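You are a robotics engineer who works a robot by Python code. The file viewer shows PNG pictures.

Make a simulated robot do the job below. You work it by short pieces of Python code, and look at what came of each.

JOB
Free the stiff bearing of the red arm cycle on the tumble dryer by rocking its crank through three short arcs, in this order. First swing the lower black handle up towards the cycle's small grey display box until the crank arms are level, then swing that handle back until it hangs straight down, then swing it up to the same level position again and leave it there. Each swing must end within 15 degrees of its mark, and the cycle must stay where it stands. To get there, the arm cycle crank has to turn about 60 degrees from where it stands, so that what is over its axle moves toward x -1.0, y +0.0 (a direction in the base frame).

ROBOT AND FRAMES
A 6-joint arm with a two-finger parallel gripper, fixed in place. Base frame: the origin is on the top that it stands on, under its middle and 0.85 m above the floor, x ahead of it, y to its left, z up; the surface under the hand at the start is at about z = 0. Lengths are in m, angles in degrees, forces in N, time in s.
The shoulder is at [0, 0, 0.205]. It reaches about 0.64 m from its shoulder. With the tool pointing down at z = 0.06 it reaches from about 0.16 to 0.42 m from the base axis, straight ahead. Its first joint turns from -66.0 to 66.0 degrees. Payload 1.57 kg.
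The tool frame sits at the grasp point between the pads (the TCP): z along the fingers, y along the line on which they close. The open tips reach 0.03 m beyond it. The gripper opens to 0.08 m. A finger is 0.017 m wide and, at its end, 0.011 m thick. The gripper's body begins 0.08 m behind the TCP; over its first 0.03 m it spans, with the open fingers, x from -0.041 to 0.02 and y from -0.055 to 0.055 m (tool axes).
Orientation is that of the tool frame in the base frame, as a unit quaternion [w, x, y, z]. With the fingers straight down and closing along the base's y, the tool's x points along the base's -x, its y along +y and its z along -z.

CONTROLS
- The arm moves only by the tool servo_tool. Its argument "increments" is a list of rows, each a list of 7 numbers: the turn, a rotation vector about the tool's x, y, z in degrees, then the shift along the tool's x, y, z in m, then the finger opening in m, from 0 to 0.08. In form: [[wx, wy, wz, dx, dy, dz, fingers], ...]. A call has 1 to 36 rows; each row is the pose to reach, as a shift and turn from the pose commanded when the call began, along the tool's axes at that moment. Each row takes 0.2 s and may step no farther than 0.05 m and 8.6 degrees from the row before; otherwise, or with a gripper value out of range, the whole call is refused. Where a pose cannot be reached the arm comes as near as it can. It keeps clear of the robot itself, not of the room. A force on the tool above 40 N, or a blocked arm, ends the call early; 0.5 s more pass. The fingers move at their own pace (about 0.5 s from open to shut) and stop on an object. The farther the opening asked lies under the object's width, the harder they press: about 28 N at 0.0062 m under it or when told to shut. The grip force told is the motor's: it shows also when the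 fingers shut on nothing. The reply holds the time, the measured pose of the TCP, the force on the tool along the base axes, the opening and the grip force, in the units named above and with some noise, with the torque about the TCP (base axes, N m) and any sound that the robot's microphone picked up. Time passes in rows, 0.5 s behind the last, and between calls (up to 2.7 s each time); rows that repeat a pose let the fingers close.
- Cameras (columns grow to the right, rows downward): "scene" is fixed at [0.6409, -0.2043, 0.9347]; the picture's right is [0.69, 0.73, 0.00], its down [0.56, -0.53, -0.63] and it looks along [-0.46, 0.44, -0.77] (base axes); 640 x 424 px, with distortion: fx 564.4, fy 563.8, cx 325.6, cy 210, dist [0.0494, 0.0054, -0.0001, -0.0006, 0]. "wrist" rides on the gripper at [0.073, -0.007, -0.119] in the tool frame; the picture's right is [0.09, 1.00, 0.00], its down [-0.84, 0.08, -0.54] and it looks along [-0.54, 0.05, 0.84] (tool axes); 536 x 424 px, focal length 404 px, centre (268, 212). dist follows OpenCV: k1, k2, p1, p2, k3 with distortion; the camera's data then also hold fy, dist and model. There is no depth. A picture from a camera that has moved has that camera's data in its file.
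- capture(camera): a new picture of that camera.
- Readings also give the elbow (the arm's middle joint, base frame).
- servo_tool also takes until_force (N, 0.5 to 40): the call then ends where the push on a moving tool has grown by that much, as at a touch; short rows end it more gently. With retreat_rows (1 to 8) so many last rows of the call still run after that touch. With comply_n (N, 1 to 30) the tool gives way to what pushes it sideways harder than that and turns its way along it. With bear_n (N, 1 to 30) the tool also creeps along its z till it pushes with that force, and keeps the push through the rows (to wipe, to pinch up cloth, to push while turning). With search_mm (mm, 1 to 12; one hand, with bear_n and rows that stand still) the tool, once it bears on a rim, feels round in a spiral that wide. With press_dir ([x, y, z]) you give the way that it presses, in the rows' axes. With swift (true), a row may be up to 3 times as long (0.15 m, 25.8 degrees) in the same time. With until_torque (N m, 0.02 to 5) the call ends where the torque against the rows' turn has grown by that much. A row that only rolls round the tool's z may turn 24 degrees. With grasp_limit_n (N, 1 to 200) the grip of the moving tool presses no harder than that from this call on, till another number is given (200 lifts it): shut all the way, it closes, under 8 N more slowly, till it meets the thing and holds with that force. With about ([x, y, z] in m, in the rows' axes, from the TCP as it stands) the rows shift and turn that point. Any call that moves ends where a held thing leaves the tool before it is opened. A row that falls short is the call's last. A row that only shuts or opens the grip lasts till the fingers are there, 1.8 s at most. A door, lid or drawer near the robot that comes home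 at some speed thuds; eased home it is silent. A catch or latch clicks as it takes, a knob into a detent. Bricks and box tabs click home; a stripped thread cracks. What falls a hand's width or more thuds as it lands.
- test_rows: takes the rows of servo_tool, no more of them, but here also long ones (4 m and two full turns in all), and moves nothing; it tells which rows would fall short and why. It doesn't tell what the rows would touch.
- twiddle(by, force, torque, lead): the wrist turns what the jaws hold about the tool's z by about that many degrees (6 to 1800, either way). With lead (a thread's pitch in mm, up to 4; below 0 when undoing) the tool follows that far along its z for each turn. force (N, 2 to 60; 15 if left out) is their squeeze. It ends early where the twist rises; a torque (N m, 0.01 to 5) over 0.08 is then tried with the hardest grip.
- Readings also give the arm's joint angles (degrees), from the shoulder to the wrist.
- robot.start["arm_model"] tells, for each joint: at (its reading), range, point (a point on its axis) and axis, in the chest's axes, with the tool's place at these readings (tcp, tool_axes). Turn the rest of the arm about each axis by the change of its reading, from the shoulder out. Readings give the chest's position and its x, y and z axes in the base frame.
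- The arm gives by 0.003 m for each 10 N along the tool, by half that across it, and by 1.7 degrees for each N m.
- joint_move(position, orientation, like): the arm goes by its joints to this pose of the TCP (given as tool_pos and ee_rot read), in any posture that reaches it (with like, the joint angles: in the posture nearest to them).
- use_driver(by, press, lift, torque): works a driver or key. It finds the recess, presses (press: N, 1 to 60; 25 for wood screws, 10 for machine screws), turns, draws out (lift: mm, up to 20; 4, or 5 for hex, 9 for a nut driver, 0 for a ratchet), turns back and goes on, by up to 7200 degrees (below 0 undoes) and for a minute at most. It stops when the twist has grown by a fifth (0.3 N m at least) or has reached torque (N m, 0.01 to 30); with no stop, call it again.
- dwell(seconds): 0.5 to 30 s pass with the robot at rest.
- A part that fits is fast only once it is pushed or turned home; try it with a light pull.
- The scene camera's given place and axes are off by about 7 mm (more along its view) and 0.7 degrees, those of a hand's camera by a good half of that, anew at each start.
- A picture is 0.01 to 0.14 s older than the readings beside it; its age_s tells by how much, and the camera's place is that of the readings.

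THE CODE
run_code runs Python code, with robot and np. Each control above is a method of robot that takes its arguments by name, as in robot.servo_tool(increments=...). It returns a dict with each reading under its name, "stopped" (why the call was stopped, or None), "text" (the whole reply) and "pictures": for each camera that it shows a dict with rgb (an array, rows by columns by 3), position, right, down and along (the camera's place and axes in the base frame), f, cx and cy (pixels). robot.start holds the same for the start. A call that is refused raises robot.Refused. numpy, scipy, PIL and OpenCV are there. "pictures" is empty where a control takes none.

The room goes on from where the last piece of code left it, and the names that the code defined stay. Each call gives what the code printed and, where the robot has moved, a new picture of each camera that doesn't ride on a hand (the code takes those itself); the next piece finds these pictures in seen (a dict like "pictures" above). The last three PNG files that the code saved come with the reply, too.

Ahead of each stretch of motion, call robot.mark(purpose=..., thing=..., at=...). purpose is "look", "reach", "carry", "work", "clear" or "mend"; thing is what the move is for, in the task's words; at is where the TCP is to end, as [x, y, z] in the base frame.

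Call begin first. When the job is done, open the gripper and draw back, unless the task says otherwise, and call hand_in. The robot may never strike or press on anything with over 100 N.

Request:
begin()

```text
The code runs in /workdir/runs/start0.
time_s: 0.0
tool_pos: [0.1877, -0.0418, 0.2687]
ee_rot: [0.0, 0.0, 1.0, 0.0]
ft_force: [-0.3, -0.1, 0.5]
moment: [-0.01, 0.0, 0.01]
gripper_width: 0.0802
gripper_force: 0.1
joint angles: [0.2, -6.3, 0.0, 88.4, 0.0, 97.9, -0.2]
elbow: [-0.0017, 0.0014, 0.4337]
chest position: [-0.0002, -0.0005, 0.2045]
chest axes: [[1.0, 0.0, 0.0], [0.0, 1.0, 0.0], [0.0, 0.0, 1.0]]
at 0 s; pictures: scene
```

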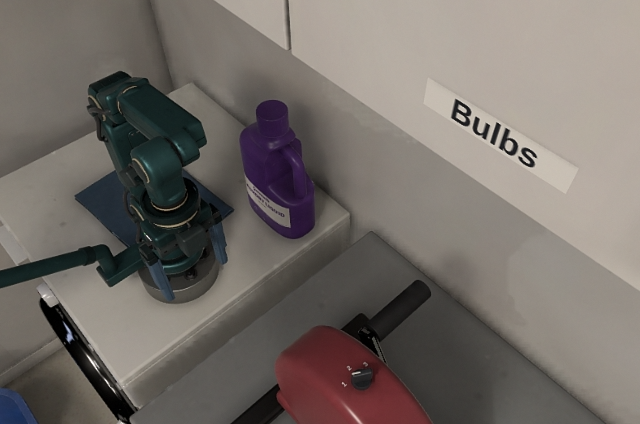

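```python
from PIL import Image
import json
print({k:v for k,v in robot.start.items() if k not in ('pictures',)})
s=robot.capture(camera='scene'); w=robot.capture(camera='wrist')
for n,r in (('scene',s),('wrist',w)):
    p=r['pictures'][n]
    print({k:v for k,v in p.items() if k!='rgb'})
    im=Image.fromarray(p['rgb']); im.resize((im.width*2,im.height*2),Image.LANCZOS).save(n+'0.png')
S0=s['pictures']['scene'];W0=w['pictures']['wrist']
```

```text
{'stopped': None, 'text': 'time_s: 0.0\ntool_pos: [0.1877, -0.0418, 0.2687]\nee_rot: [0.0, 0.0, 1.0, 0.0]\nft_force: [-0.3, -0.1, 0.5]\nmoment: [-0.01, 0.0, 0.01]\ngripper_width: 0.0802\ngripper_force: 0.1\njoint angles: [0.2, -6.3, 0.0, 88.4, 0.0, 97.9, -0.2]\nelbow: [-0.0017, 0.0014, 0.4337]\nchest position: [-0.0002, -0.0005, 0.2045]\nchest axes: [[1.0, 0.0, 0.0], [0.0, 1.0, 0.0], [0.0, 0.0, 1.0]]', 'time_s': 0.0, 'tool_pos': [0.1877, -0.0418, 0.2687], 'ee_rot': [0.0, 0.0, 1.0, 0.0], 'ft_force': [-0.3, -0.1, 0.5], 'moment': [-0.01, 0.0, 0.01], 'gripper_width': 0.0802, 'gripper_force': 0.1, 'joint angles': [0.2, -6.3, 0.0, 88.4, 0.0, 97.9, -0.2], 'elbow': [-0.0017, 0.0014, 0.4337], 'chest position': [-0.0002, -0.0005, 0.2045], 'chest axes': [[1.0, 0.0, 0.0], [0.0, 1.0, 0.0], [0.0, 0.0, 1.0]], 'arm_model': {'at': [0.23, -6.26, 0.0, 88.39, -0.01, 97.87, -0.23], 'range': [[-64.0, 64.0], [-84.0, 118.0], [0.0, 0.0], [2.0, 147.0], [-164.0, 164.0], [-115.0, 115.0], [-172.0, 172.0]], 'point': [[0.0, 0.0, -0.105], [0.0, 0.0, 0.0], [-0.0074, 0.0, 0.0676], [-0.0014, 0.0, 0.228], [0.0566, -0.0002, 0.2597], [0.1866, -0.0412, 0.2777], [0.1866, -0.0412, 0.2187]], 'axis': [[0.0, 0.0, -1.0], [0.0041, 1.0, 0.0], [0.0, 0.0, 0.0], [0.0041, 1.0, 0.0], [0.9906, -0.004, 0.137], [0.0041, 1.0, -0.0001], [0.0001, -0.0001, -1.0]], 'slides': [False,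 False, False, False, False, False, False], 'tcp': [0.1866, -0.0412, 0.0637], 'tool_axes': [[-1.0, 0.0001, -0.0001], [0.0001, 1.0, -0.0001], [0.0001, -0.0001, -1.0]]}}
{'position': array([ 0.6409, -0.2043,  0.9347]), 'right': array([0.687 , 0.7267, 0.    ]), 'down': array([ 0.5623, -0.5316, -0.6335]), 'along': array([-0.4603,  0.4352, -0.7738]), 'f': 564.4, 'cx': 325.6, 'cy': 210.0, 'fy': 563.8, 'dist': array([ 0.0494,  0.0054, -0.0001, -0.0006,  0.    ]), 'model': 'radial', 'age_s': 0.038}
{'position': array([ 0.113 , -0.0489,  0.3857]), 'right': array([-9.200e-02,  9.958e-01,  8.000e-04]), 'down': array([0.8372, 0.0769, 0.5415]), 'along': array([ 0.5391,  0.0505, -0.8407]), 'f': 403.5, 'cx': 268.0, 'cy': 212.0, 'age_s': 0.031}
at 0 s; pictures: scene0.png, wrist0.png
```

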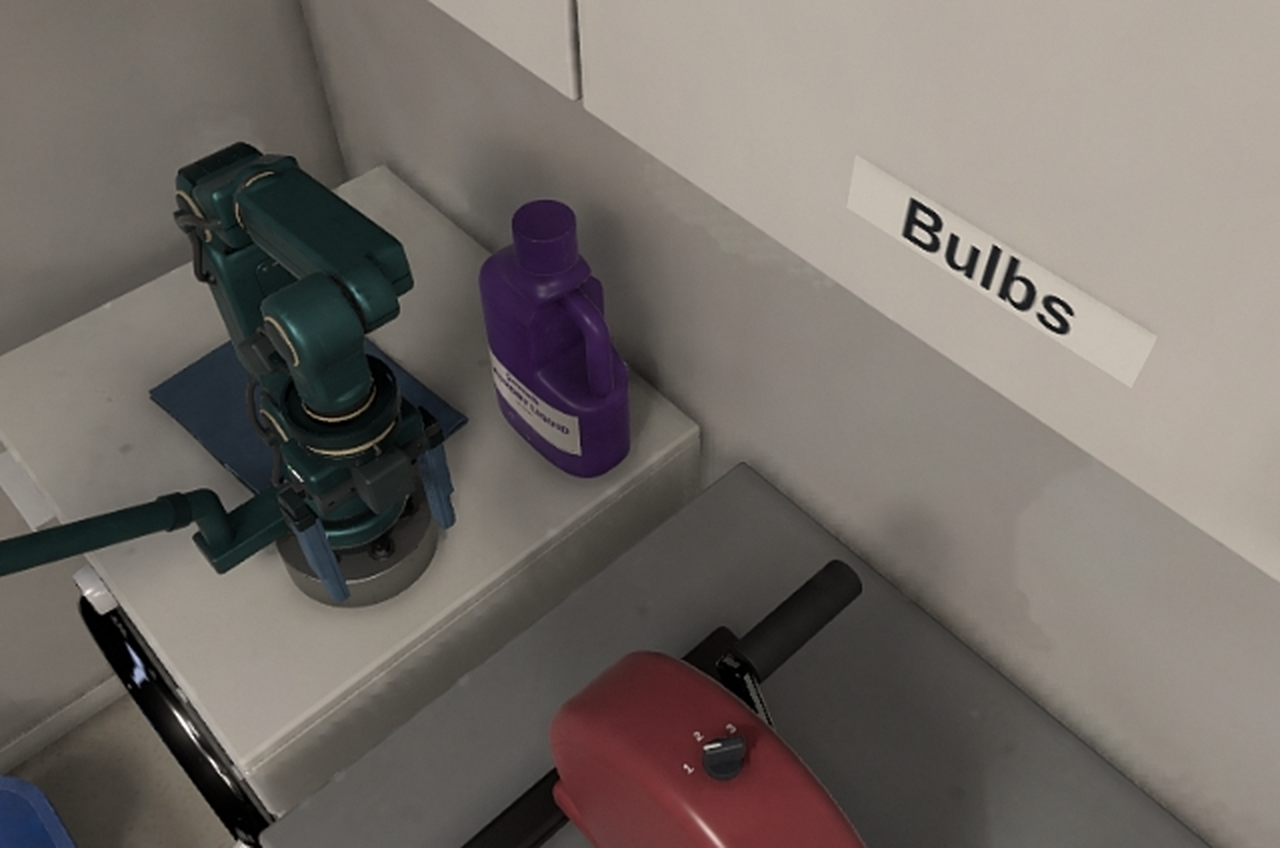

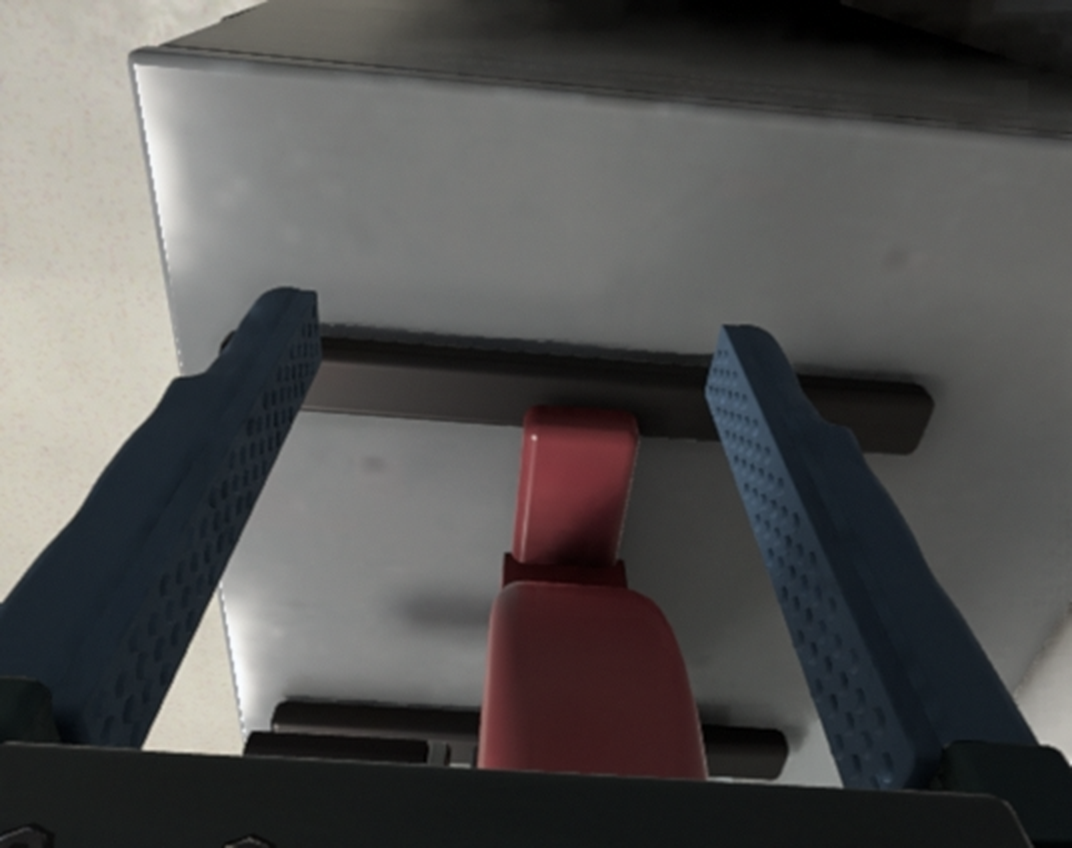

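```python
import cv2
def ray(P,u,v):
    if 'dist' in P:
        K=np.array([[P['f'],0,P['cx']],[0,P.get('fy',P['f']),P['cy']],[0,0,1]])
        x,y=cv2.undistortPoints(np.array([[[u,v]]],float),K,np.array(P['dist']))[0,0]
    else:
        x,y=(u-P['cx'])/P['f'],(v-P['cy'])/P['f']
    d=np.array(P['along'])+x*np.array(P['right'])+y*np.array(P['down'])
    return np.array(P['position']),d/np.linalg.norm(d)
def onplane(P,u,v,ax,val):
    o,d=ray(P,u,v); return o+d*(val-o[ax])/d[ax]
def proj(P,X):
    q=np.array(X)-P['position']; z=q@P['along']; x=q@P['right']/z; y=q@P['down']/z
    if 'dist' in P:
        k=P['dist'];r2=x*x+y*y;s=1+k[0]*r2+k[1]*r2*r2
        x,y=x*s+2*k[2]*x*y+k[3]*(r2+2*x*x),y*s+k[2]*(r2+2*y*y)+2*k[3]*x*y
    return np.array([P['cx']+P['f']*x,P['cy']+P.get('fy',P['f'])*y])
def tri(obs):
    A=np.zeros((3,3));b=np.zeros(3);R=[]
    for P,u,v in obs:
        o,d=ray(P,u,v);M=np.eye(3)-np.outer(d,d);A+=M;b+=M@o;R.append((o,M))
    X=np.linalg.solve(A,b);return X,[np.linalg.norm(M@(X-o)) for o,M in R]
def crop(P,box,sc,name,gam=0.6,grid=20):
    from PIL import ImageDraw
    a=(255*(P['rgb']/255.)**gam).astype(np.uint8)
    im=Image.fromarray(a).crop(box); im=im.resize((im.width*sc,im.height*sc),Image.BICUBIC)
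    d=ImageDraw.Draw(im)
    for u in range((box[0]//grid+1)*grid,box[2],grid):
        x=(u-box[0]+.5)*sc; d.line([x,0,x,8],fill='yellow'); d.text((x+2,8),str(u),fill='yellow')
    for v in range((box[1]//grid+1)*grid,box[3],grid):
        y=(v-box[1]+.5)*sc; d.line([0,y,8,y],fill='yellow'); d.text((10,y-4),str(v),fill='yellow')
    im.save(name)
crop(S0,(220,260,460,424),5,'a.png')
crop(W0,(100,260,420,424),4,'b.png')
for n,(u,v) in dict(dry_corner=(66,27),footR_near=(466,195),footR2=(457,226),footL=(112,170),farL=(137,352),farR=(394,367),farR2=(391,388)).items():
    print(n,onplane(W0,u,v,2,0).round(3),onplane(W0,u,v,2,0.025).round(3))
for n,(u,v) in dict(dry_corner=(372,231),dc2=(130,420),wash=(350,213),foot=(362,314)).items():
    print(n,onplane(S0,u,v,2,0).round(3),onplane(S0,u,v,2,0.025).round(3))
for z in (0.1,0.15,0.2,0.25,0.3):
    print(z,onplane(S0,421,289,2,z).round(3),onplane(S0,377,328,2,z).round(3),onplane(S0,362,378,2,z).round(3),onplane(W0,124,375,2,z).round(3),onplane(W0,214,378,2,z).round(3))
```

```text
dry_corner [ 0.184 -0.22   0.   ] [ 0.18  -0.209  0.025]
footR_near [ 0.318  0.191 -0.   ] [0.305 0.175 0.025]
footR2 [0.36  0.195 0.   ] [0.344 0.179 0.025]
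footL [ 0.323 -0.196  0.   ] [ 0.309 -0.187  0.025]
farL [ 0.621 -0.194  0.   ] [ 0.588 -0.185  0.025]
farR [0.62 0.19 0.  ] [0.588 0.174 0.025]
farR2 [0.672 0.199 0.   ] [0.636 0.182 0.025]
dry_corner [0.192 0.353 0.   ] [0.204 0.338 0.025]
dc2 [ 0.187 -0.212 -0.   ] [ 0.2   -0.212  0.025]
wash [0.127 0.353 0.   ] [0.14  0.339 0.025]
foot [0.313 0.199 0.   ] [0.322 0.188 0.025]
0.1 [0.384 0.264 0.1  ] [0.383 0.155 0.1  ] [0.424 0.077 0.1  ] [ 0.531 -0.175  0.1  ] [ 0.527 -0.073  0.1  ]
0.15 [0.399 0.236 0.15 ] [0.398 0.134 0.15 ] [0.437 0.06  0.15 ] [ 0.458 -0.153  0.15 ] [ 0.455 -0.068  0.15 ]
0.2 [0.414 0.208 0.2  ] [0.413 0.112 0.2  ] [0.45  0.043 0.2  ] [ 0.385 -0.131  0.2  ] [ 0.382 -0.064  0.2  ]
0.25 [0.43 0.18 0.25] [0.429 0.091 0.25 ] [0.463 0.027 0.25 ] [ 0.311 -0.109  0.25 ] [ 0.31 -0.06  0.25]
0.3 [0.445 0.152 0.3  ] [0.444 0.069 0.3  ] [0.476 0.01  0.3  ] [ 0.238 -0.087  0.3  ] [ 0.237 -0.056  0.3  ]
at 0 s; pictures: a.png, b.png
```

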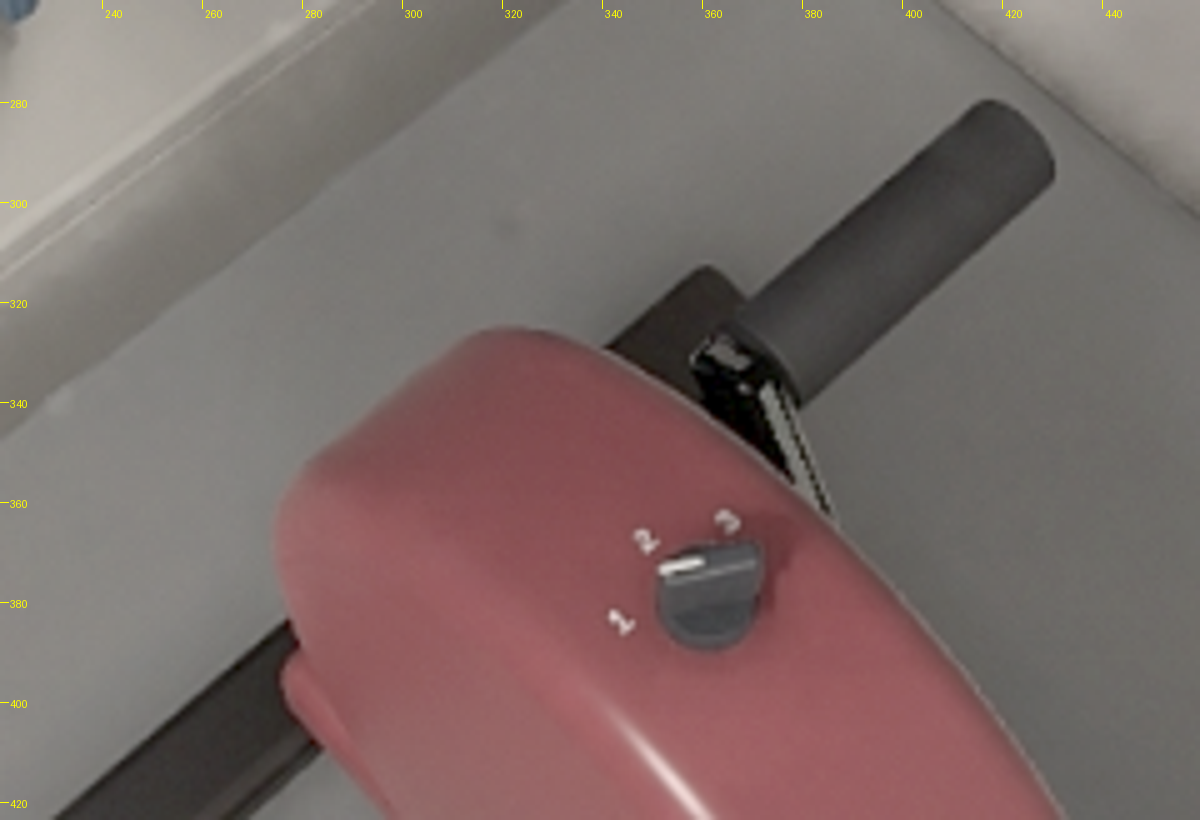

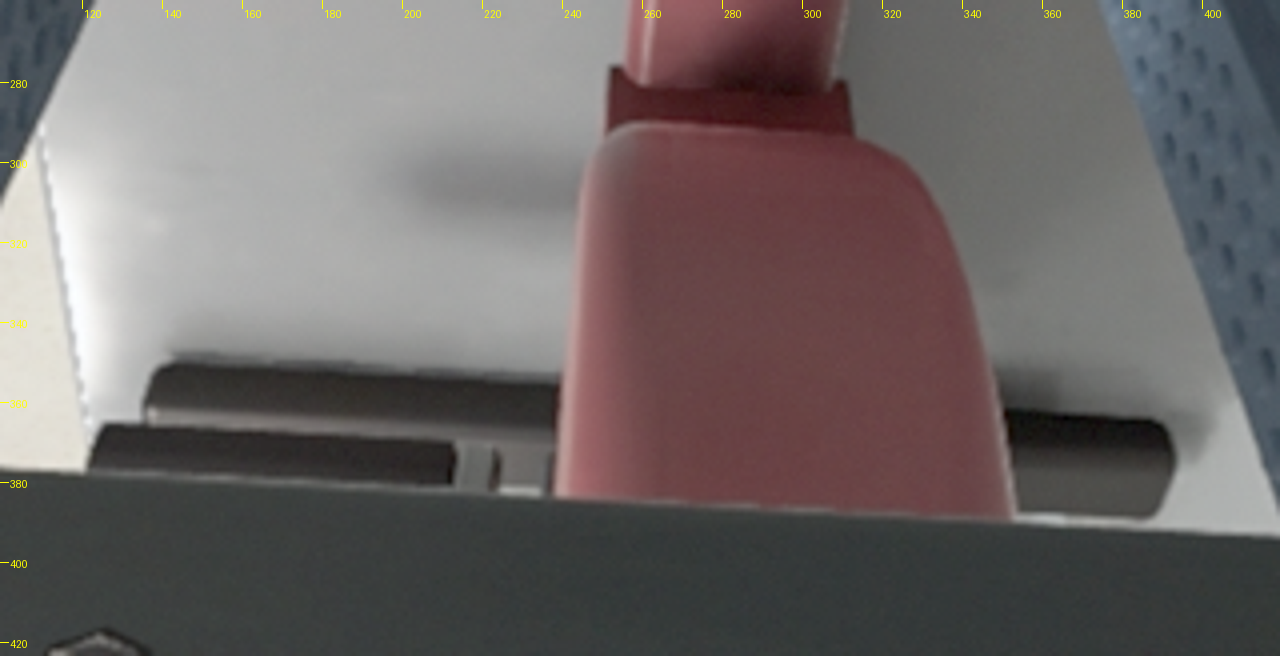

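```python
crop(S0,(0,50,260,330),4,'a.png')
from scipy.spatial.transform import Rotation as Rot
from scipy.optimize import least_squares
M=robot.start['arm_model'];CH=np.array([0,0,0.205])
def fk(q):
    R=np.eye(3);t=np.zeros(3);pts=[]
    for i in range(7):
        a=np.array(M['axis'][i]);p=np.array(M['point'][i]);pts.append(R@p+t+CH)
        if np.linalg.norm(a)<.5: continue
        Ri=Rot.from_rotvec(a/np.linalg.norm(a)*np.radians(q[i]-M['at'][i])).as_matrix()
        t=R@(p-Ri@p)+t;R=R@Ri
    return R@np.array(M['tcp'])+t+CH,R@np.array(M['tool_axes']).T,np.array(pts)
idx=[0,1,3,4,5,6]
lo=np.array([M['range'][i][0] for i in idx]);hi=np.array([M['range'][i][1] for i in idx])
def full(x):
    q=np.zeros(7);q[idx]=x;return q
def ik(p,R,q0):
    def f(x):
        pp,RR,_=fk(full(x));return np.r_[(pp-p)*1000,np.degrees(Rot.from_matrix(RR@R.T).as_rotvec())*3]
    r=least_squares(f,np.clip(np.array(q0)[idx],lo+.01,hi-.01),bounds=(lo,hi));return full(r.x),np.linalg.norm(r.fun)
def ori(pitch,yaw=0):
    p=np.radians(pitch);z=np.array([np.cos(p),0,-np.sin(p)]);x=np.array([0,-1.,0])
    return Rot.from_euler('z',yaw,degrees=True).as_matrix()@np.c_[x,np.cross(z,x),z]
np.set_printoptions(precision=3,suppress=True,linewidth=150)
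for th in (0,30,60,90):
    p=np.array([0.485+0.1*np.sin(np.radians(th)),-0.135,0.19-0.1*np.cos(np.radians(th))])
    for pitch in (0,10,20,30,40,50,60):
        q,e=ik(p,ori(pitch),[15,40,0,80,-40,30,-60])
        pts=fk(q)[2]
        print(th,pitch,q.round(0),round(e,1),pts[3],pts[4],pts[5])
```

```text
0 0 [ 19.  68.   0.  99. -20. -77. -85.] 0.0 [ 0.207 -0.072  0.269] [ 0.242 -0.084  0.215] [ 0.271 -0.135  0.09 ]
0 10 [ 19.  60.   0. 102. -21. -63. -84.] 0.0 [ 0.196 -0.068  0.299] [ 0.235 -0.082  0.248] [ 0.274 -0.135  0.127]
0 20 [ 19.  53.   0. 102. -24. -47. -80.] 0.0 [ 0.185 -0.063  0.322] [ 0.23  -0.078  0.276] [ 0.284 -0.135  0.163]
0 30 [ 18.  49.   0.  99. -32. -31. -71.] 0.0 [ 0.177 -0.058  0.337] [ 0.227 -0.075  0.297] [ 0.3   -0.135  0.197]
0 40 [ 19.  47.   0.  94. -57. -17. -47.] 0.0 [ 0.172 -0.06   0.342] [ 0.226 -0.079  0.309] [ 0.321 -0.135  0.228]
0 50 [  15.   52.    0.   63.   22.   28. -121.] 0.0 [ 0.185 -0.051  0.328] [ 0.249 -0.069  0.323] [ 0.347 -0.135  0.254]
0 60 [  14.   59.    0.   43.    9.   49. -108.] 0.0 [ 0.201 -0.05   0.3  ] [ 0.264 -0.066  0.31 ] [ 0.378 -0.135  0.275]
30 0 [ 16.  71.   0.  80. -19. -63. -81.] 0.0 [ 0.213 -0.063  0.256] [ 0.261 -0.077  0.213] [ 0.321 -0.135  0.103]
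30 10 [ 16.  64.   0.  84. -22. -49. -79.] 0.0 [ 0.205 -0.061  0.284] [ 0.256 -0.076  0.244] [ 0.324 -0.135  0.141]
30 20 [ 16.  59.   0.  83. -28. -34. -72.] 0.0 [ 0.198 -0.058  0.303] [ 0.252 -0.074  0.268] [ 0.334 -0.135  0.177]
30 30 [ 17.  56.   0.  80. -46. -20. -55.] 0.0 [ 0.193 -0.058  0.312] [ 0.25  -0.075  0.284] [ 0.35  -0.135  0.21 ]
30 40 [  15.   60.    0.   48.   27.   25. -125.] 0.0 [ 0.202 -0.053  0.297] [ 0.265 -0.07   0.3  ] [ 0.371 -0.135  0.241]
30 50 [  13.   76.    0.   11.   10.   55. -106.] 0.4 [ 0.22  -0.052  0.238] [ 0.278 -0.066  0.266] [ 0.397 -0.135  0.267]
30 60 [  12.   74.    0.   12.    6.   59. -103.] 21.2 [ 0.22  -0.046  0.243] [ 0.279 -0.058  0.271] [ 0.399 -0.124  0.276]
60 0 [ 15.  71.   0.  66. -20. -49. -77.] 0.0 [ 0.214 -0.057  0.257] [ 0.272 -0.073  0.227] [ 0.358 -0.135  0.14 ]
60 10 [ 15.  65.   0.  69. -26. -36. -71.] 0.0 [ 0.208 -0.056  0.28 ] [ 0.267 -0.072  0.255] [ 0.361 -0.135  0.177]
60 20 [ 16.  61.   0.  67. -41. -23. -57.] 0.0 [ 0.203 -0.056  0.293] [ 0.263 -0.073  0.273] [ 0.371 -0.135  0.213]
60 30 [ 19.  62.   0.  59. -91. -17.  -9.] 0.0 [ 0.199 -0.07   0.292] [ 0.26  -0.092  0.28 ] [ 0.386 -0.135  0.247]
60 40 [  13.   75.    0.   10.   13.   44. -107.] 8.6 [ 0.22  -0.049  0.24 ] [ 0.278 -0.062  0.269] [ 0.398 -0.13   0.271]
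60 50 [  11.   73.    0.   11.    8.   50. -103.] 28.1 [ 0.22  -0.044  0.248] [ 0.278 -0.055  0.277] [ 0.399 -0.12   0.284]
60 60 [  10.   72.    0.   12.    4.   55. -100.] 48.7 [ 0.22  -0.039  0.253] [ 0.278 -0.049  0.282] [ 0.399 -0.112  0.293]
90 0 [ 15.  66.   0.  62. -23. -40. -72.] 0.0 [ 0.209 -0.054  0.277] [ 0.27  -0.07   0.258] [ 0.371 -0.135  0.19 ]
90 10 [ 15.  61.   0.  62. -34. -27. -62.] 0.0 [ 0.202 -0.054  0.295] [ 0.265 -0.071  0.28 ] [ 0.374 -0.135  0.227]
90 20 [ 17.  60.   0.  58. -67. -18. -30.] 0.0 [ 0.198 -0.061  0.3  ] [ 0.261 -0.081  0.292] [ 0.384 -0.135  0.263]
90 30 [  23.   71.    0.   21. -143.  -35.   47.] 2.7 [ 0.204 -0.087  0.256] [ 0.262 -0.112  0.276] [ 0.397 -0.134  0.295]
90 40 [  12.   70.    0.   10.   10.   45. -104.] 24.7 [ 0.217 -0.045  0.26 ] [ 0.273 -0.056  0.293] [ 0.393 -0.121  0.308]
90 50 [  10.   69.    0.   11.    6.   50. -101.] 44.6 [ 0.216 -0.04   0.266] [ 0.272 -0.05   0.3  ] [ 0.393 -0.113  0.319]
90 60 [  9.  67.   0.  12.   3.  55. -99.] 65.5 [ 0.215 -0.036  0.271] [ 0.271 -0.045  0.305] [ 0.392 -0.106  0.327]
at 0 s; pictures: a.png
```

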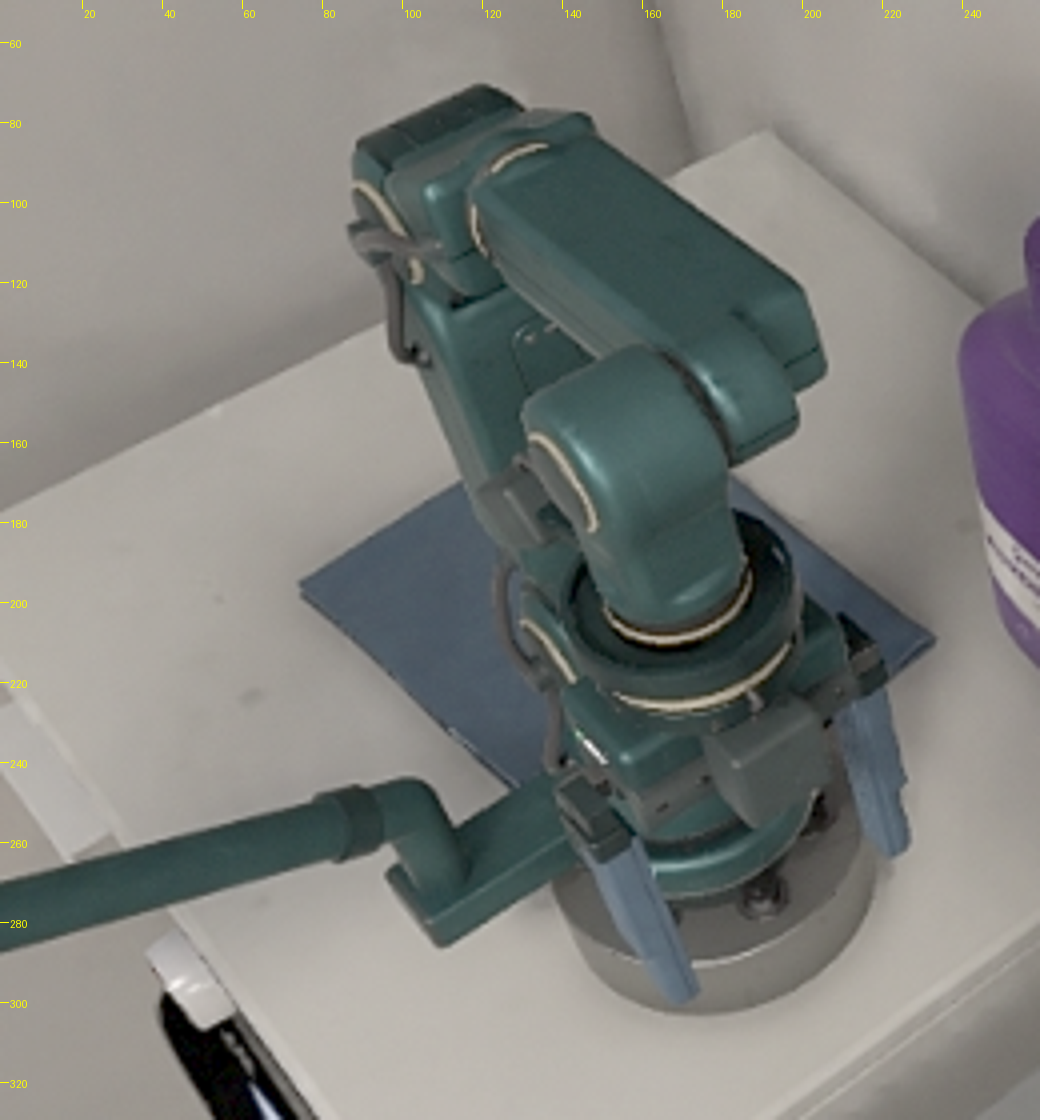

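```python
def Rq(e): return Rot.from_quat([e[1],e[2],e[3],e[0]]).as_matrix()
def qR(R):
    x,y,z,w=Rot.from_matrix(R).as_quat();return [float(w),float(x),float(y),float(z)]
R0=Rq(w['ee_rot']);p0=np.array(w['tool_pos'])
CT={k:R0.T@W0[k] for k in('right','down','along')};CT['position']=R0.T@(W0['position']-p0)
def camat(p,R):
    P={k:R@CT[k] for k in CT};P['position']=P['position']+p;P.update(f=403.5,cx=268,cy=212);return P
H=np.array([0.535,-0.13,0.103]);Rg=ori(22)
pre=H-0.135*Rg[:,2];print(pre)
qp,e=ik(pre,Rg,[15,40,0,100,-30,-40,-70]);print(qp,e)
q0=np.array(w['joint angles'])
for t in np.linspace(0,1,11):
    p,R,pts=fk(q0+(qp-q0)*t)
    print(round(t,1),p,p+R@[0,.05,.03],p+R@[0,-.05,.03],'cam',p+R@CT['position'],'wr',pts[5])
P=camat(pre,Rg)
im=W0['rgb'].copy()
for X in ([.535,-.175,.103],[.535,-.073,.103],[.485,-.073,.19],[.585,-.073,.19]):
    uv=proj(P,X);print(uv);cv2.circle(im,tuple(int(a) for a in uv),4,(255,255,0),-1)
Image.fromarray(im).save('a.png')
```

```text
Traceback (most recent call last):
  File "code4", line 5, in <module>
    R0=Rq(w['ee_rot']);p0=np.array(w['tool_pos'])
          ~^^^^^^^^^^
KeyError: 'ee_rot'
at 0 s; pictures: none, as the robot has not moved
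```

```python
st=robot.start
R0=Rq(st['ee_rot']);p0=np.array(st['tool_pos'])
CT={k:R0.T@W0[k] for k in('right','down','along')};CT['position']=R0.T@(W0['position']-p0)
def camat(p,R):
    P={k:R@CT[k] for k in CT};P['position']=P['position']+p;P.update(f=403.5,cx=268,cy=212);return P
H=np.array([0.535,-0.13,0.103]);Rg=ori(22)
pre=H-0.135*Rg[:,2];print(pre)
qp,e=ik(pre,Rg,[15,40,0,100,-30,-40,-70]);print(qp,e)
q0=np.array(st['joint angles'])
for t in np.linspace(0,1,11):
    p,R,pts=fk(q0+(qp-q0)*t)
    print(round(t,1),p,p+R@[0,.05,.03],p+R@[0,-.05,.03],'cam',p+R@CT['position'],'wr',pts[5])
P=camat(pre,Rg)
im=W0['rgb'].copy()
for X in ([.535,-.175,.103],[.535,-.073,.103],[.485,-.073,.19],[.585,-.073,.19]):
    uv=proj(P,X);print(uv);cv2.circle(im,tuple(int(a) for a in uv),4,(255,255,0),-1)
Image.fromarray(im).save('a.png')
```

```text
[ 0.41  -0.13   0.154]
[ 23.502  28.364   0.    128.139 -30.404 -46.951 -77.431] 2.1887994279457516e-13
0.0 [ 0.186 -0.041  0.269] [0.186 0.009 0.239] [ 0.186 -0.091  0.239] cam [ 0.112 -0.048  0.386] wr [ 0.186 -0.041  0.483]
0.1 [ 0.229 -0.062  0.248] [ 0.228 -0.014  0.215] [ 0.237 -0.113  0.221] cam [ 0.142 -0.07   0.356] wr [ 0.203 -0.049  0.46 ]
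0.2 [ 0.267 -0.084  0.229] [ 0.265 -0.04   0.192] [ 0.284 -0.136  0.209] cam [ 0.17  -0.094  0.328] wr [ 0.217 -0.059  0.436]
0.3 [ 0.301 -0.106  0.213] [ 0.297 -0.066  0.171] [ 0.326 -0.157  0.199] cam [ 0.196 -0.12   0.303] wr [ 0.227 -0.069  0.41 ]
0.4 [ 0.33  -0.125  0.199] [ 0.325 -0.09   0.153] [ 0.363 -0.173  0.193] cam [ 0.221 -0.145  0.281] wr [ 0.234 -0.079  0.384]
0.5 [ 0.356 -0.139  0.186] [ 0.349 -0.11   0.136] [ 0.395 -0.182  0.188] cam [ 0.243 -0.167  0.263] wr [ 0.238 -0.09   0.358]
0.6 [ 0.376 -0.148  0.175] [ 0.37  -0.126  0.122] [ 0.422 -0.183  0.185] cam [ 0.263 -0.185  0.247] wr [ 0.239 -0.1    0.332]
0.7 [ 0.392 -0.151  0.166] [ 0.387 -0.135  0.11 ] [ 0.441 -0.178  0.183] cam [ 0.28  -0.197  0.233] wr [ 0.236 -0.109  0.306]
0.8 [ 0.404 -0.148  0.159] [ 0.402 -0.139  0.101] [ 0.454 -0.165  0.182] cam [ 0.293 -0.204  0.221] wr [ 0.23  -0.118  0.281]
0.9 [ 0.409 -0.141  0.154] [ 0.412 -0.137  0.096] [ 0.459 -0.149  0.184] cam [ 0.301 -0.207  0.211] wr [ 0.222 -0.125  0.257]
1.0 [ 0.41  -0.13   0.154] [ 0.419 -0.13   0.096] [ 0.456 -0.13   0.189] cam [ 0.304 -0.205  0.204] wr [ 0.211 -0.13   0.234]
[275.313  15.671]
[260.523 175.452]
[141.767 235.291]
[122.852 155.254]
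at 0 s; pictures: a.png
```

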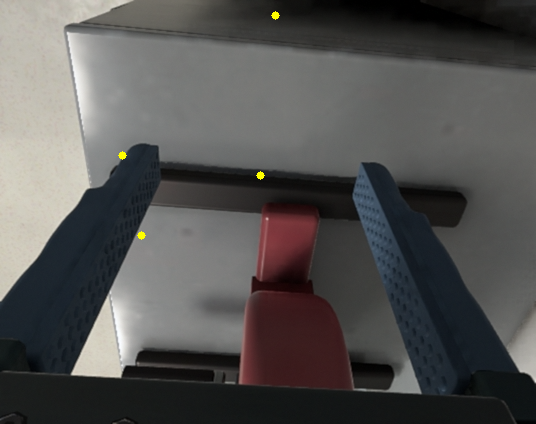

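```python
pre=np.array([0.392,-0.135,0.168]);Rg=ori(22)
qp,e=ik(pre,Rg,qp);print(qp,e)
robot.mark(purpose='reach',thing='lower black handle',at=pre.tolist())
r=robot.joint_move(position=pre.tolist(),orientation=qR(Rg),like=qp.tolist())
print(r['text'])
W1=robot.capture(camera='wrist')['pictures']['wrist']
print({k:v for k,v in W1.items() if k!='rgb'})
crop(W1,(0,0,536,424),2,'a.png',gam=0.7)
```

```text
[ 26.823  23.134   0.    132.235 -35.08  -46.73  -75.029] 1.4101089333796895e-13
time_s: 3.9
tool_pos: [0.3912, -0.1345, 0.1667]
ee_rot: [0.394, -0.587, 0.588, -0.394]
ft_force: [0.0, -0.1, 0.1]
moment: [-0.01, 0.01, -0.03]
gripper_width: 0.0802
gripper_force: 0.1
joint angles: [26.9, 23.1, 0.0, 132.3, -35.1, -46.5, -74.8]
elbow: [0.097, -0.0493, 0.4063]
chest position: [-0.0002, -0.0005, 0.2045]
chest axes: [[1.0, 0.0, 0.0], [0.0, 1.0, 0.0], [0.0, 0.0, 1.0]]
{'position': array([ 0.285, -0.209,  0.218]), 'right': array([-0.376, -0.089, -0.922]), 'down': array([-0.528,  0.838,  0.134]), 'along': array([ 0.761,  0.538, -0.362]), 'f': 403.5, 'cx': 268.0, 'cy': 212.0, 'age_s': 0.045}
at 4 s; pictures: scene, a.png
```

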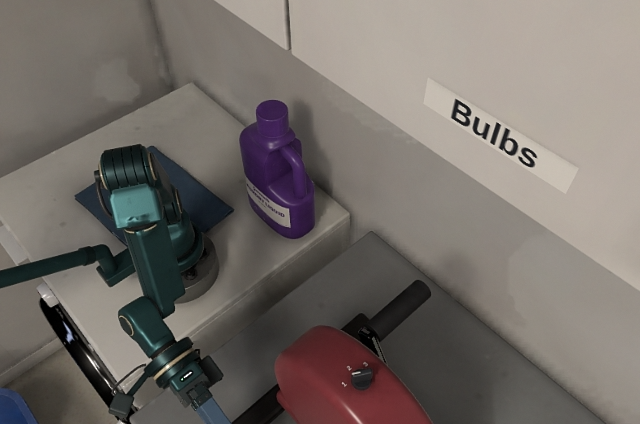

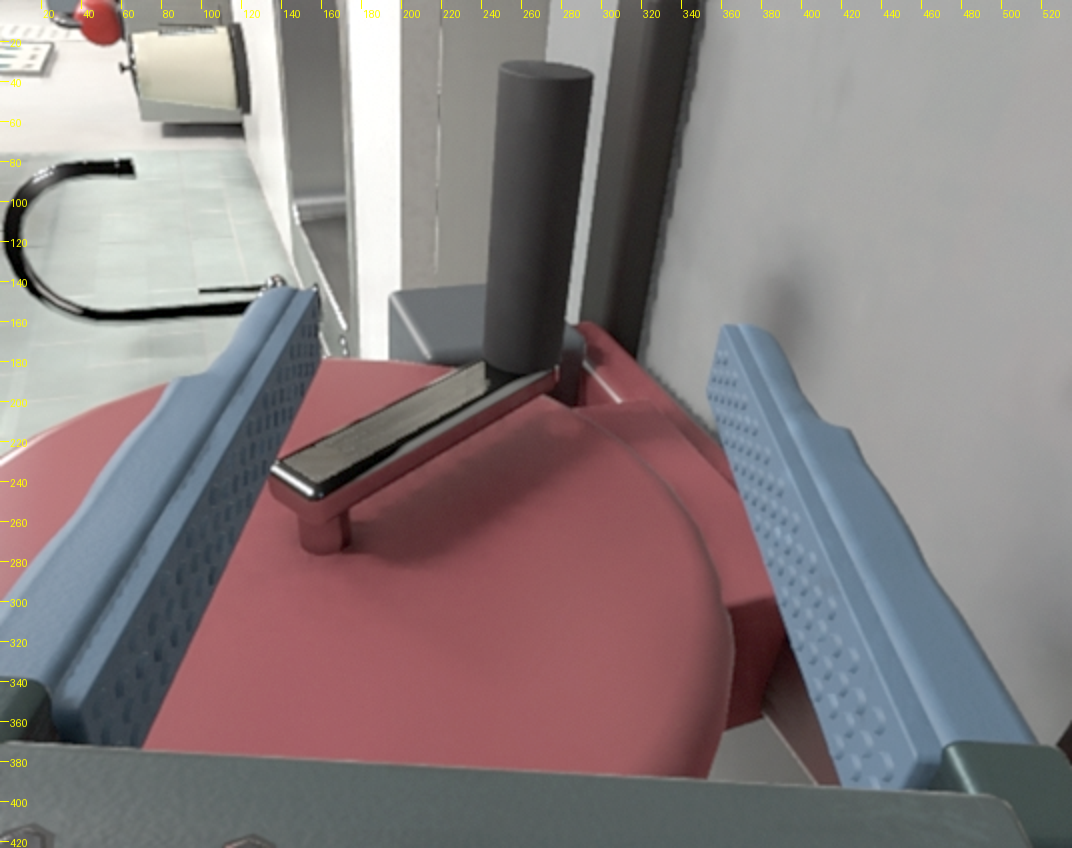

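```python
r1=r
crop(W1,(120,150,310,300),6,'a.png',gam=0.7,grid=10)
crop(W1,(210,15,330,200),6,'b.png',gam=0.7,grid=10)
crop(W0,(110,340,250,400),9,'c.png',gam=0.5,grid=10)
```

```text
at 4 s; pictures: a.png, b.png, c.png
```

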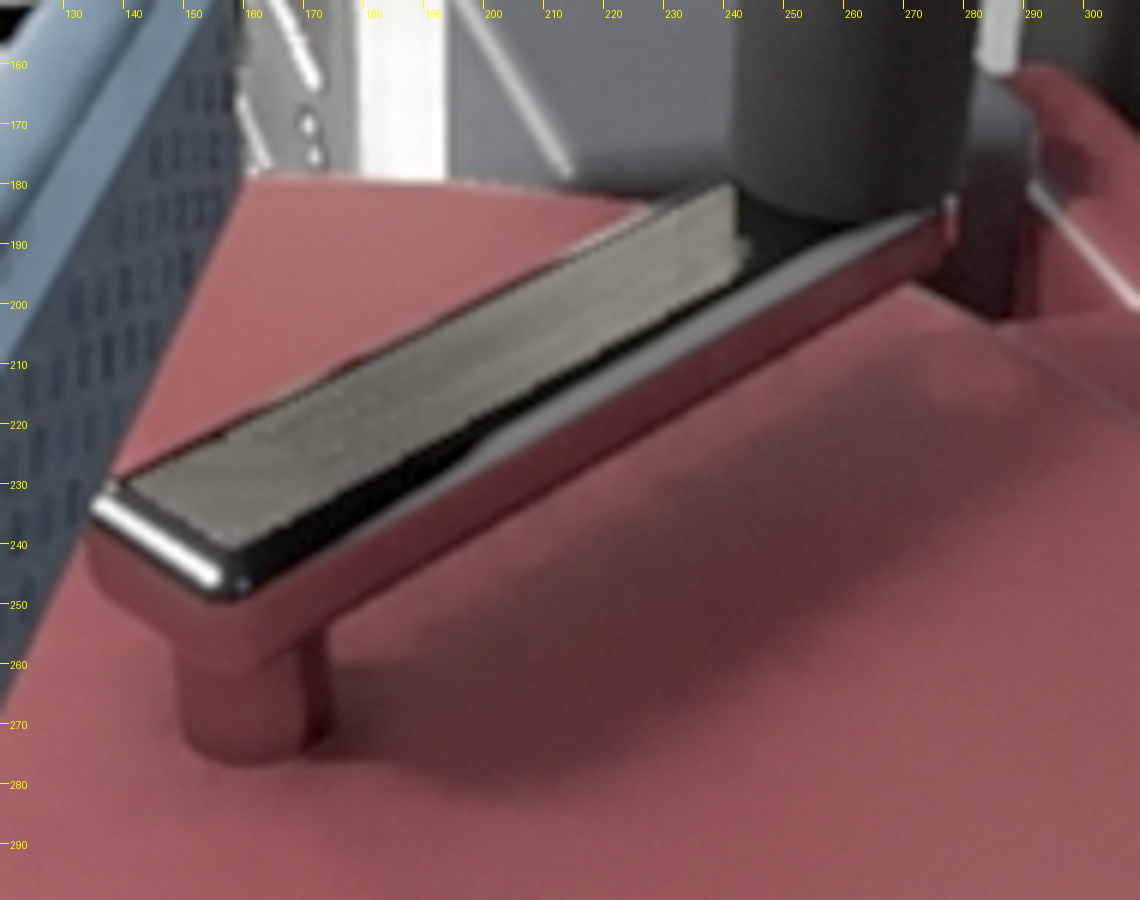

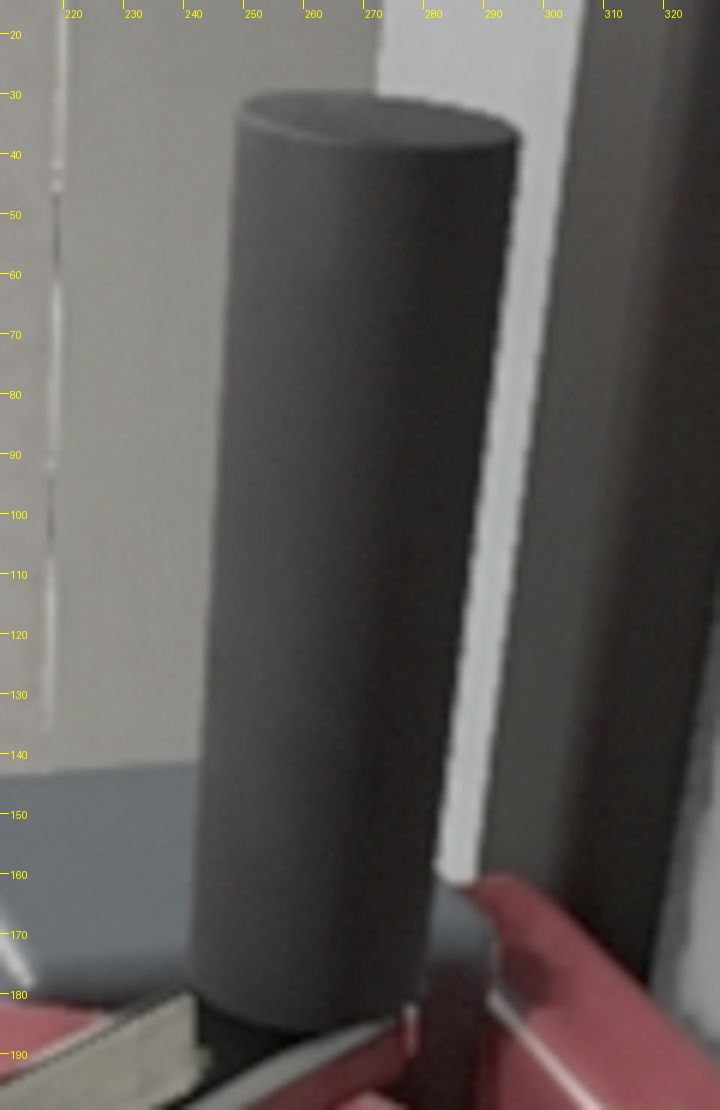

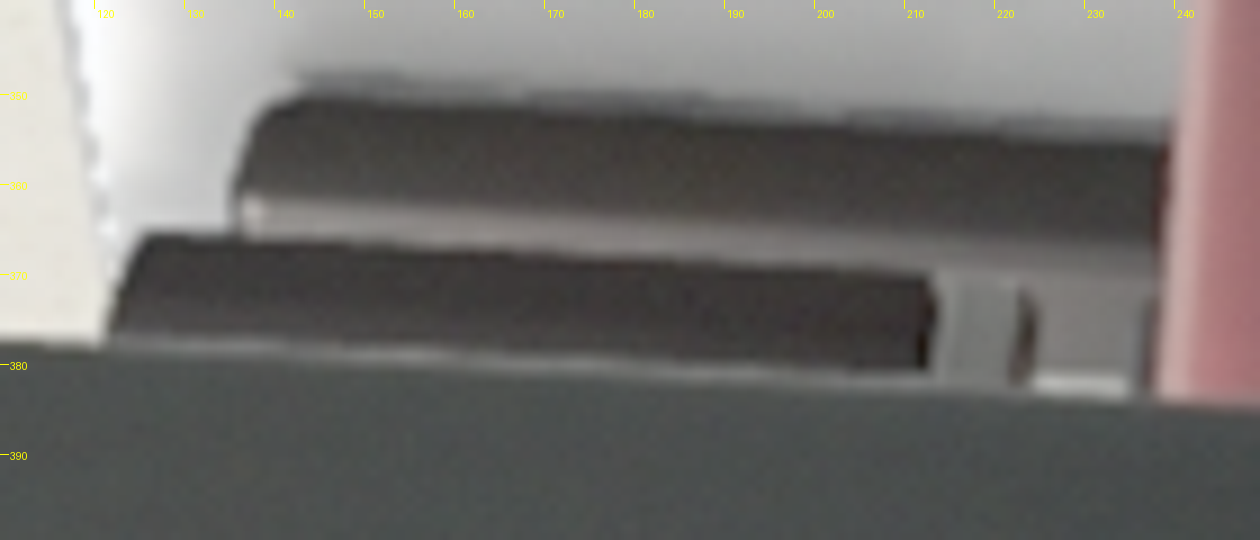

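```python
def model(x):
    ax,az,yc,yaw,Rr,th,rh,a,b,hw=x
    Z=Rot.from_euler('z',yaw,degrees=True).as_matrix();C=np.array([ax,yc,az]);ey=Z[:,1]
    rad=Z@np.array([np.sin(np.radians(th)),0,-np.cos(np.radians(th))])*Rr
    return C,ey,rad
def ld(P,u,v,X,e):
    o,d=ray(P,u,v);n=np.cross(d,e);n/=np.linalg.norm(n);return abs((X-o)@n)
def res(x,ws=0.3):
    ax,az,yc,yaw,Rr,th,rh,a,b,hw=x;C,ey,rad=model(x);o=[]
    o+=list(proj(W1,C+rad-b*ey)-[272.7,34.6]);o+=list(proj(W1,C+rad-a*ey)-[260.5,177.3])
    o+=list(proj(W1,C-hw*ey)-[162,269.5]);o+=list(.5*(proj(W1,C-a*ey)-[160,231.5]))
    for P,u,v in((W1,248.7,34),(W1,241,174),(W1,296.5,37.5),(W1,282,158),(W0,126,365.3),(W0,212,370.2)):
        o.append((ld(P,u,v,C+rad,ey)-rh)*1200)
    oo,d=ray(W0,170,368);n=np.cross(ey,d);n/=np.linalg.norm(n);n*=-np.sign(n[2])
    o.append(proj(W0,C+rad-b*ey+n*rh)[0]-125.7);o.append(proj(W0,C+rad-a*ey+n*rh)[0]-213)
    o.append(proj(W0,C+rad-hw*ey)[0]-238.3)
    for u,v in((366,322.5),(414,280.2),(380,340),(429.5,296)): o.append((ld(S0,u,v,C-rad,ey)-rh)*700*ws)
    o+=list(ws*(proj(S0,C-rad+b*ey)-[422,288]));o+=list(ws*(proj(S0,C-rad+a*ey)-[373,331]))
    o.append((yc+0.002)*300)
    return np.array(o)
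for ws in(0.3,0.01):
    f=least_squares(res,[.485,.19,0,0,.1,30,.014,.073,.173,.045],args=(ws,),x_scale=[.01,.01,.01,1,.01,1,.01,.01,.01,.01]);print(f.x.round(4).tolist());print(f.fun.round(1))
    C,ey,rad=model(f.x);print(C+rad-.13*ey,C-.13*ey)
# feet direction
for a,b in(((162,168),(355,182)),((145,350.5),(385,364.5))):
    A=onplane(W0,*a,2,0.005);B=onplane(W0,*b,2,0.005);print(A,B,np.degrees(np.arctan2(-(B-A)[0],(B-A)[1])))
```

```text
[0.4763, 0.194, -0.0003, -0.6751, 0.0886, 28.9568, 0.0146, 0.0735, 0.1688, 0.0435]
[ 1.2  0.2 -0.2  1.2  0.1  0.1 -0.3 -1.1  0.  -0.9 -1.6 -1.3  1.4  2.2 -0.3 -0.7 -0.2 -0.3 -0.1  0.1  0.2 -0.3 -0.  -0.2  0.   0.5]
[ 0.518 -0.131  0.116] [ 0.475 -0.13   0.194]
[0.4746, 0.1941, -0.002, -0.127, 0.0897, 29.4845, 0.0147, 0.0722, 0.1674, 0.0427]
[ 1.   0.1  0.2  1.   0.2  0.4 -0.3 -0.9 -0.2 -0.7 -1.4 -1.5  1.8  2.  -0.  -0.7 -0.6 -0.  -0.   0.   0.  -0.1 -0.  -0.  -0.   0. ]
[ 0.518 -0.132  0.116] [ 0.474 -0.132  0.194]
[ 0.313 -0.142  0.005] [0.311 0.063 0.005] 0.5922895736388043
[ 0.61  -0.181  0.005] [0.609 0.172 0.005] 0.053039676546923833
at 4 s; pictures: none, as the robot has not moved
```

```python
for X in([.0085,-.04,.03],[-.0085,-.04,.03],[.0085,.04,.03],[-.0085,.04,.03]): print(X,proj(W0,p0+R0@X))
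cmd=dict(p=pre.copy(),R=Rg.copy())
def rows_for(poses):
    return [[*map(float,np.degrees(Rot.from_matrix(cmd['R'].T@R).as_rotvec())),*map(float,cmd['R'].T@(p-cmd['p'])),float(g)] for p,R,g in poses]
def go(poses,**k):
    r=robot.servo_tool(increments=rows_for(poses),**k)
    if r['stopped'] is None: cmd['p'],cmd['R']=poses[-1][0].copy(),poses[-1][1].copy()
    else: cmd['p'],cmd['R']=np.array(r['tool_pos']),Rq(r['ee_rot'])
    print(r['text']);return r
H=np.array([0.518,-0.135,0.116])
mid=H-0.062*Rg[:,2]
ss=lambda n:[(1-np.cos(np.pi*i/n))/2 for i in range(1,n+1)]
robot.mark(purpose='reach',thing='lower black handle',at=H.tolist())
r2=go([(pre+(mid-pre)*t,Rg,0.08) for t in ss(5)])
W2=robot.capture(camera='wrist')['pictures']['wrist']
crop(W2,(0,0,536,424),2,'a.png',gam=0.7)
crop(W2,(100,220,310,400),5,'b.png',gam=0.7,grid=10)
crop(W2,(210,15,330,270),5,'c.png',gam=0.7,grid=10)
C,ey,rad=model(f.x)
print([proj(W2,X) for X in(C+rad-f.x[8]*ey,C+rad-f.x[7]*ey,C-f.x[7]*ey,C-f.x[9]*ey)])
```

```text
[0.0085, -0.04, 0.03] [168.233 143.625]
[-0.0085, -0.04, 0.03] [169.931 181.816]
[0.0085, 0.04, 0.03] [369.578 160.69 ]
[-0.0085, 0.04, 0.03] [360.434 197.063]
time_s: 5.4
tool_pos: [0.4612, -0.1354, 0.1398]
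ee_rot: [0.394, -0.587, 0.588, -0.394]
ft_force: [-0.3, 0.0, -0.3]
moment: [-0.03, 0.0, 0.03]
gripper_width: 0.0802
gripper_force: 0.0
joint angles: [20.5, 38.6, 0.0, 111.9, -29.6, -40.9, -74.6]
elbow: [0.1487, -0.0553, 0.37]
joints allow a turn about the tool's z of: [240.0, -90.0]
chest position: [-0.0002, -0.0005, 0.2045]
chest axes: [[1.0, 0.0, 0.0], [0.0, 1.0, 0.0], [0.0, 0.0, 1.0]]
[array([275.565,  63.063]), array([258.361, 238.973]), array([118.538, 332.361]), array([125.764, 376.879])]
at 5 s; pictures: scene, a.png, b.png, c.png
```

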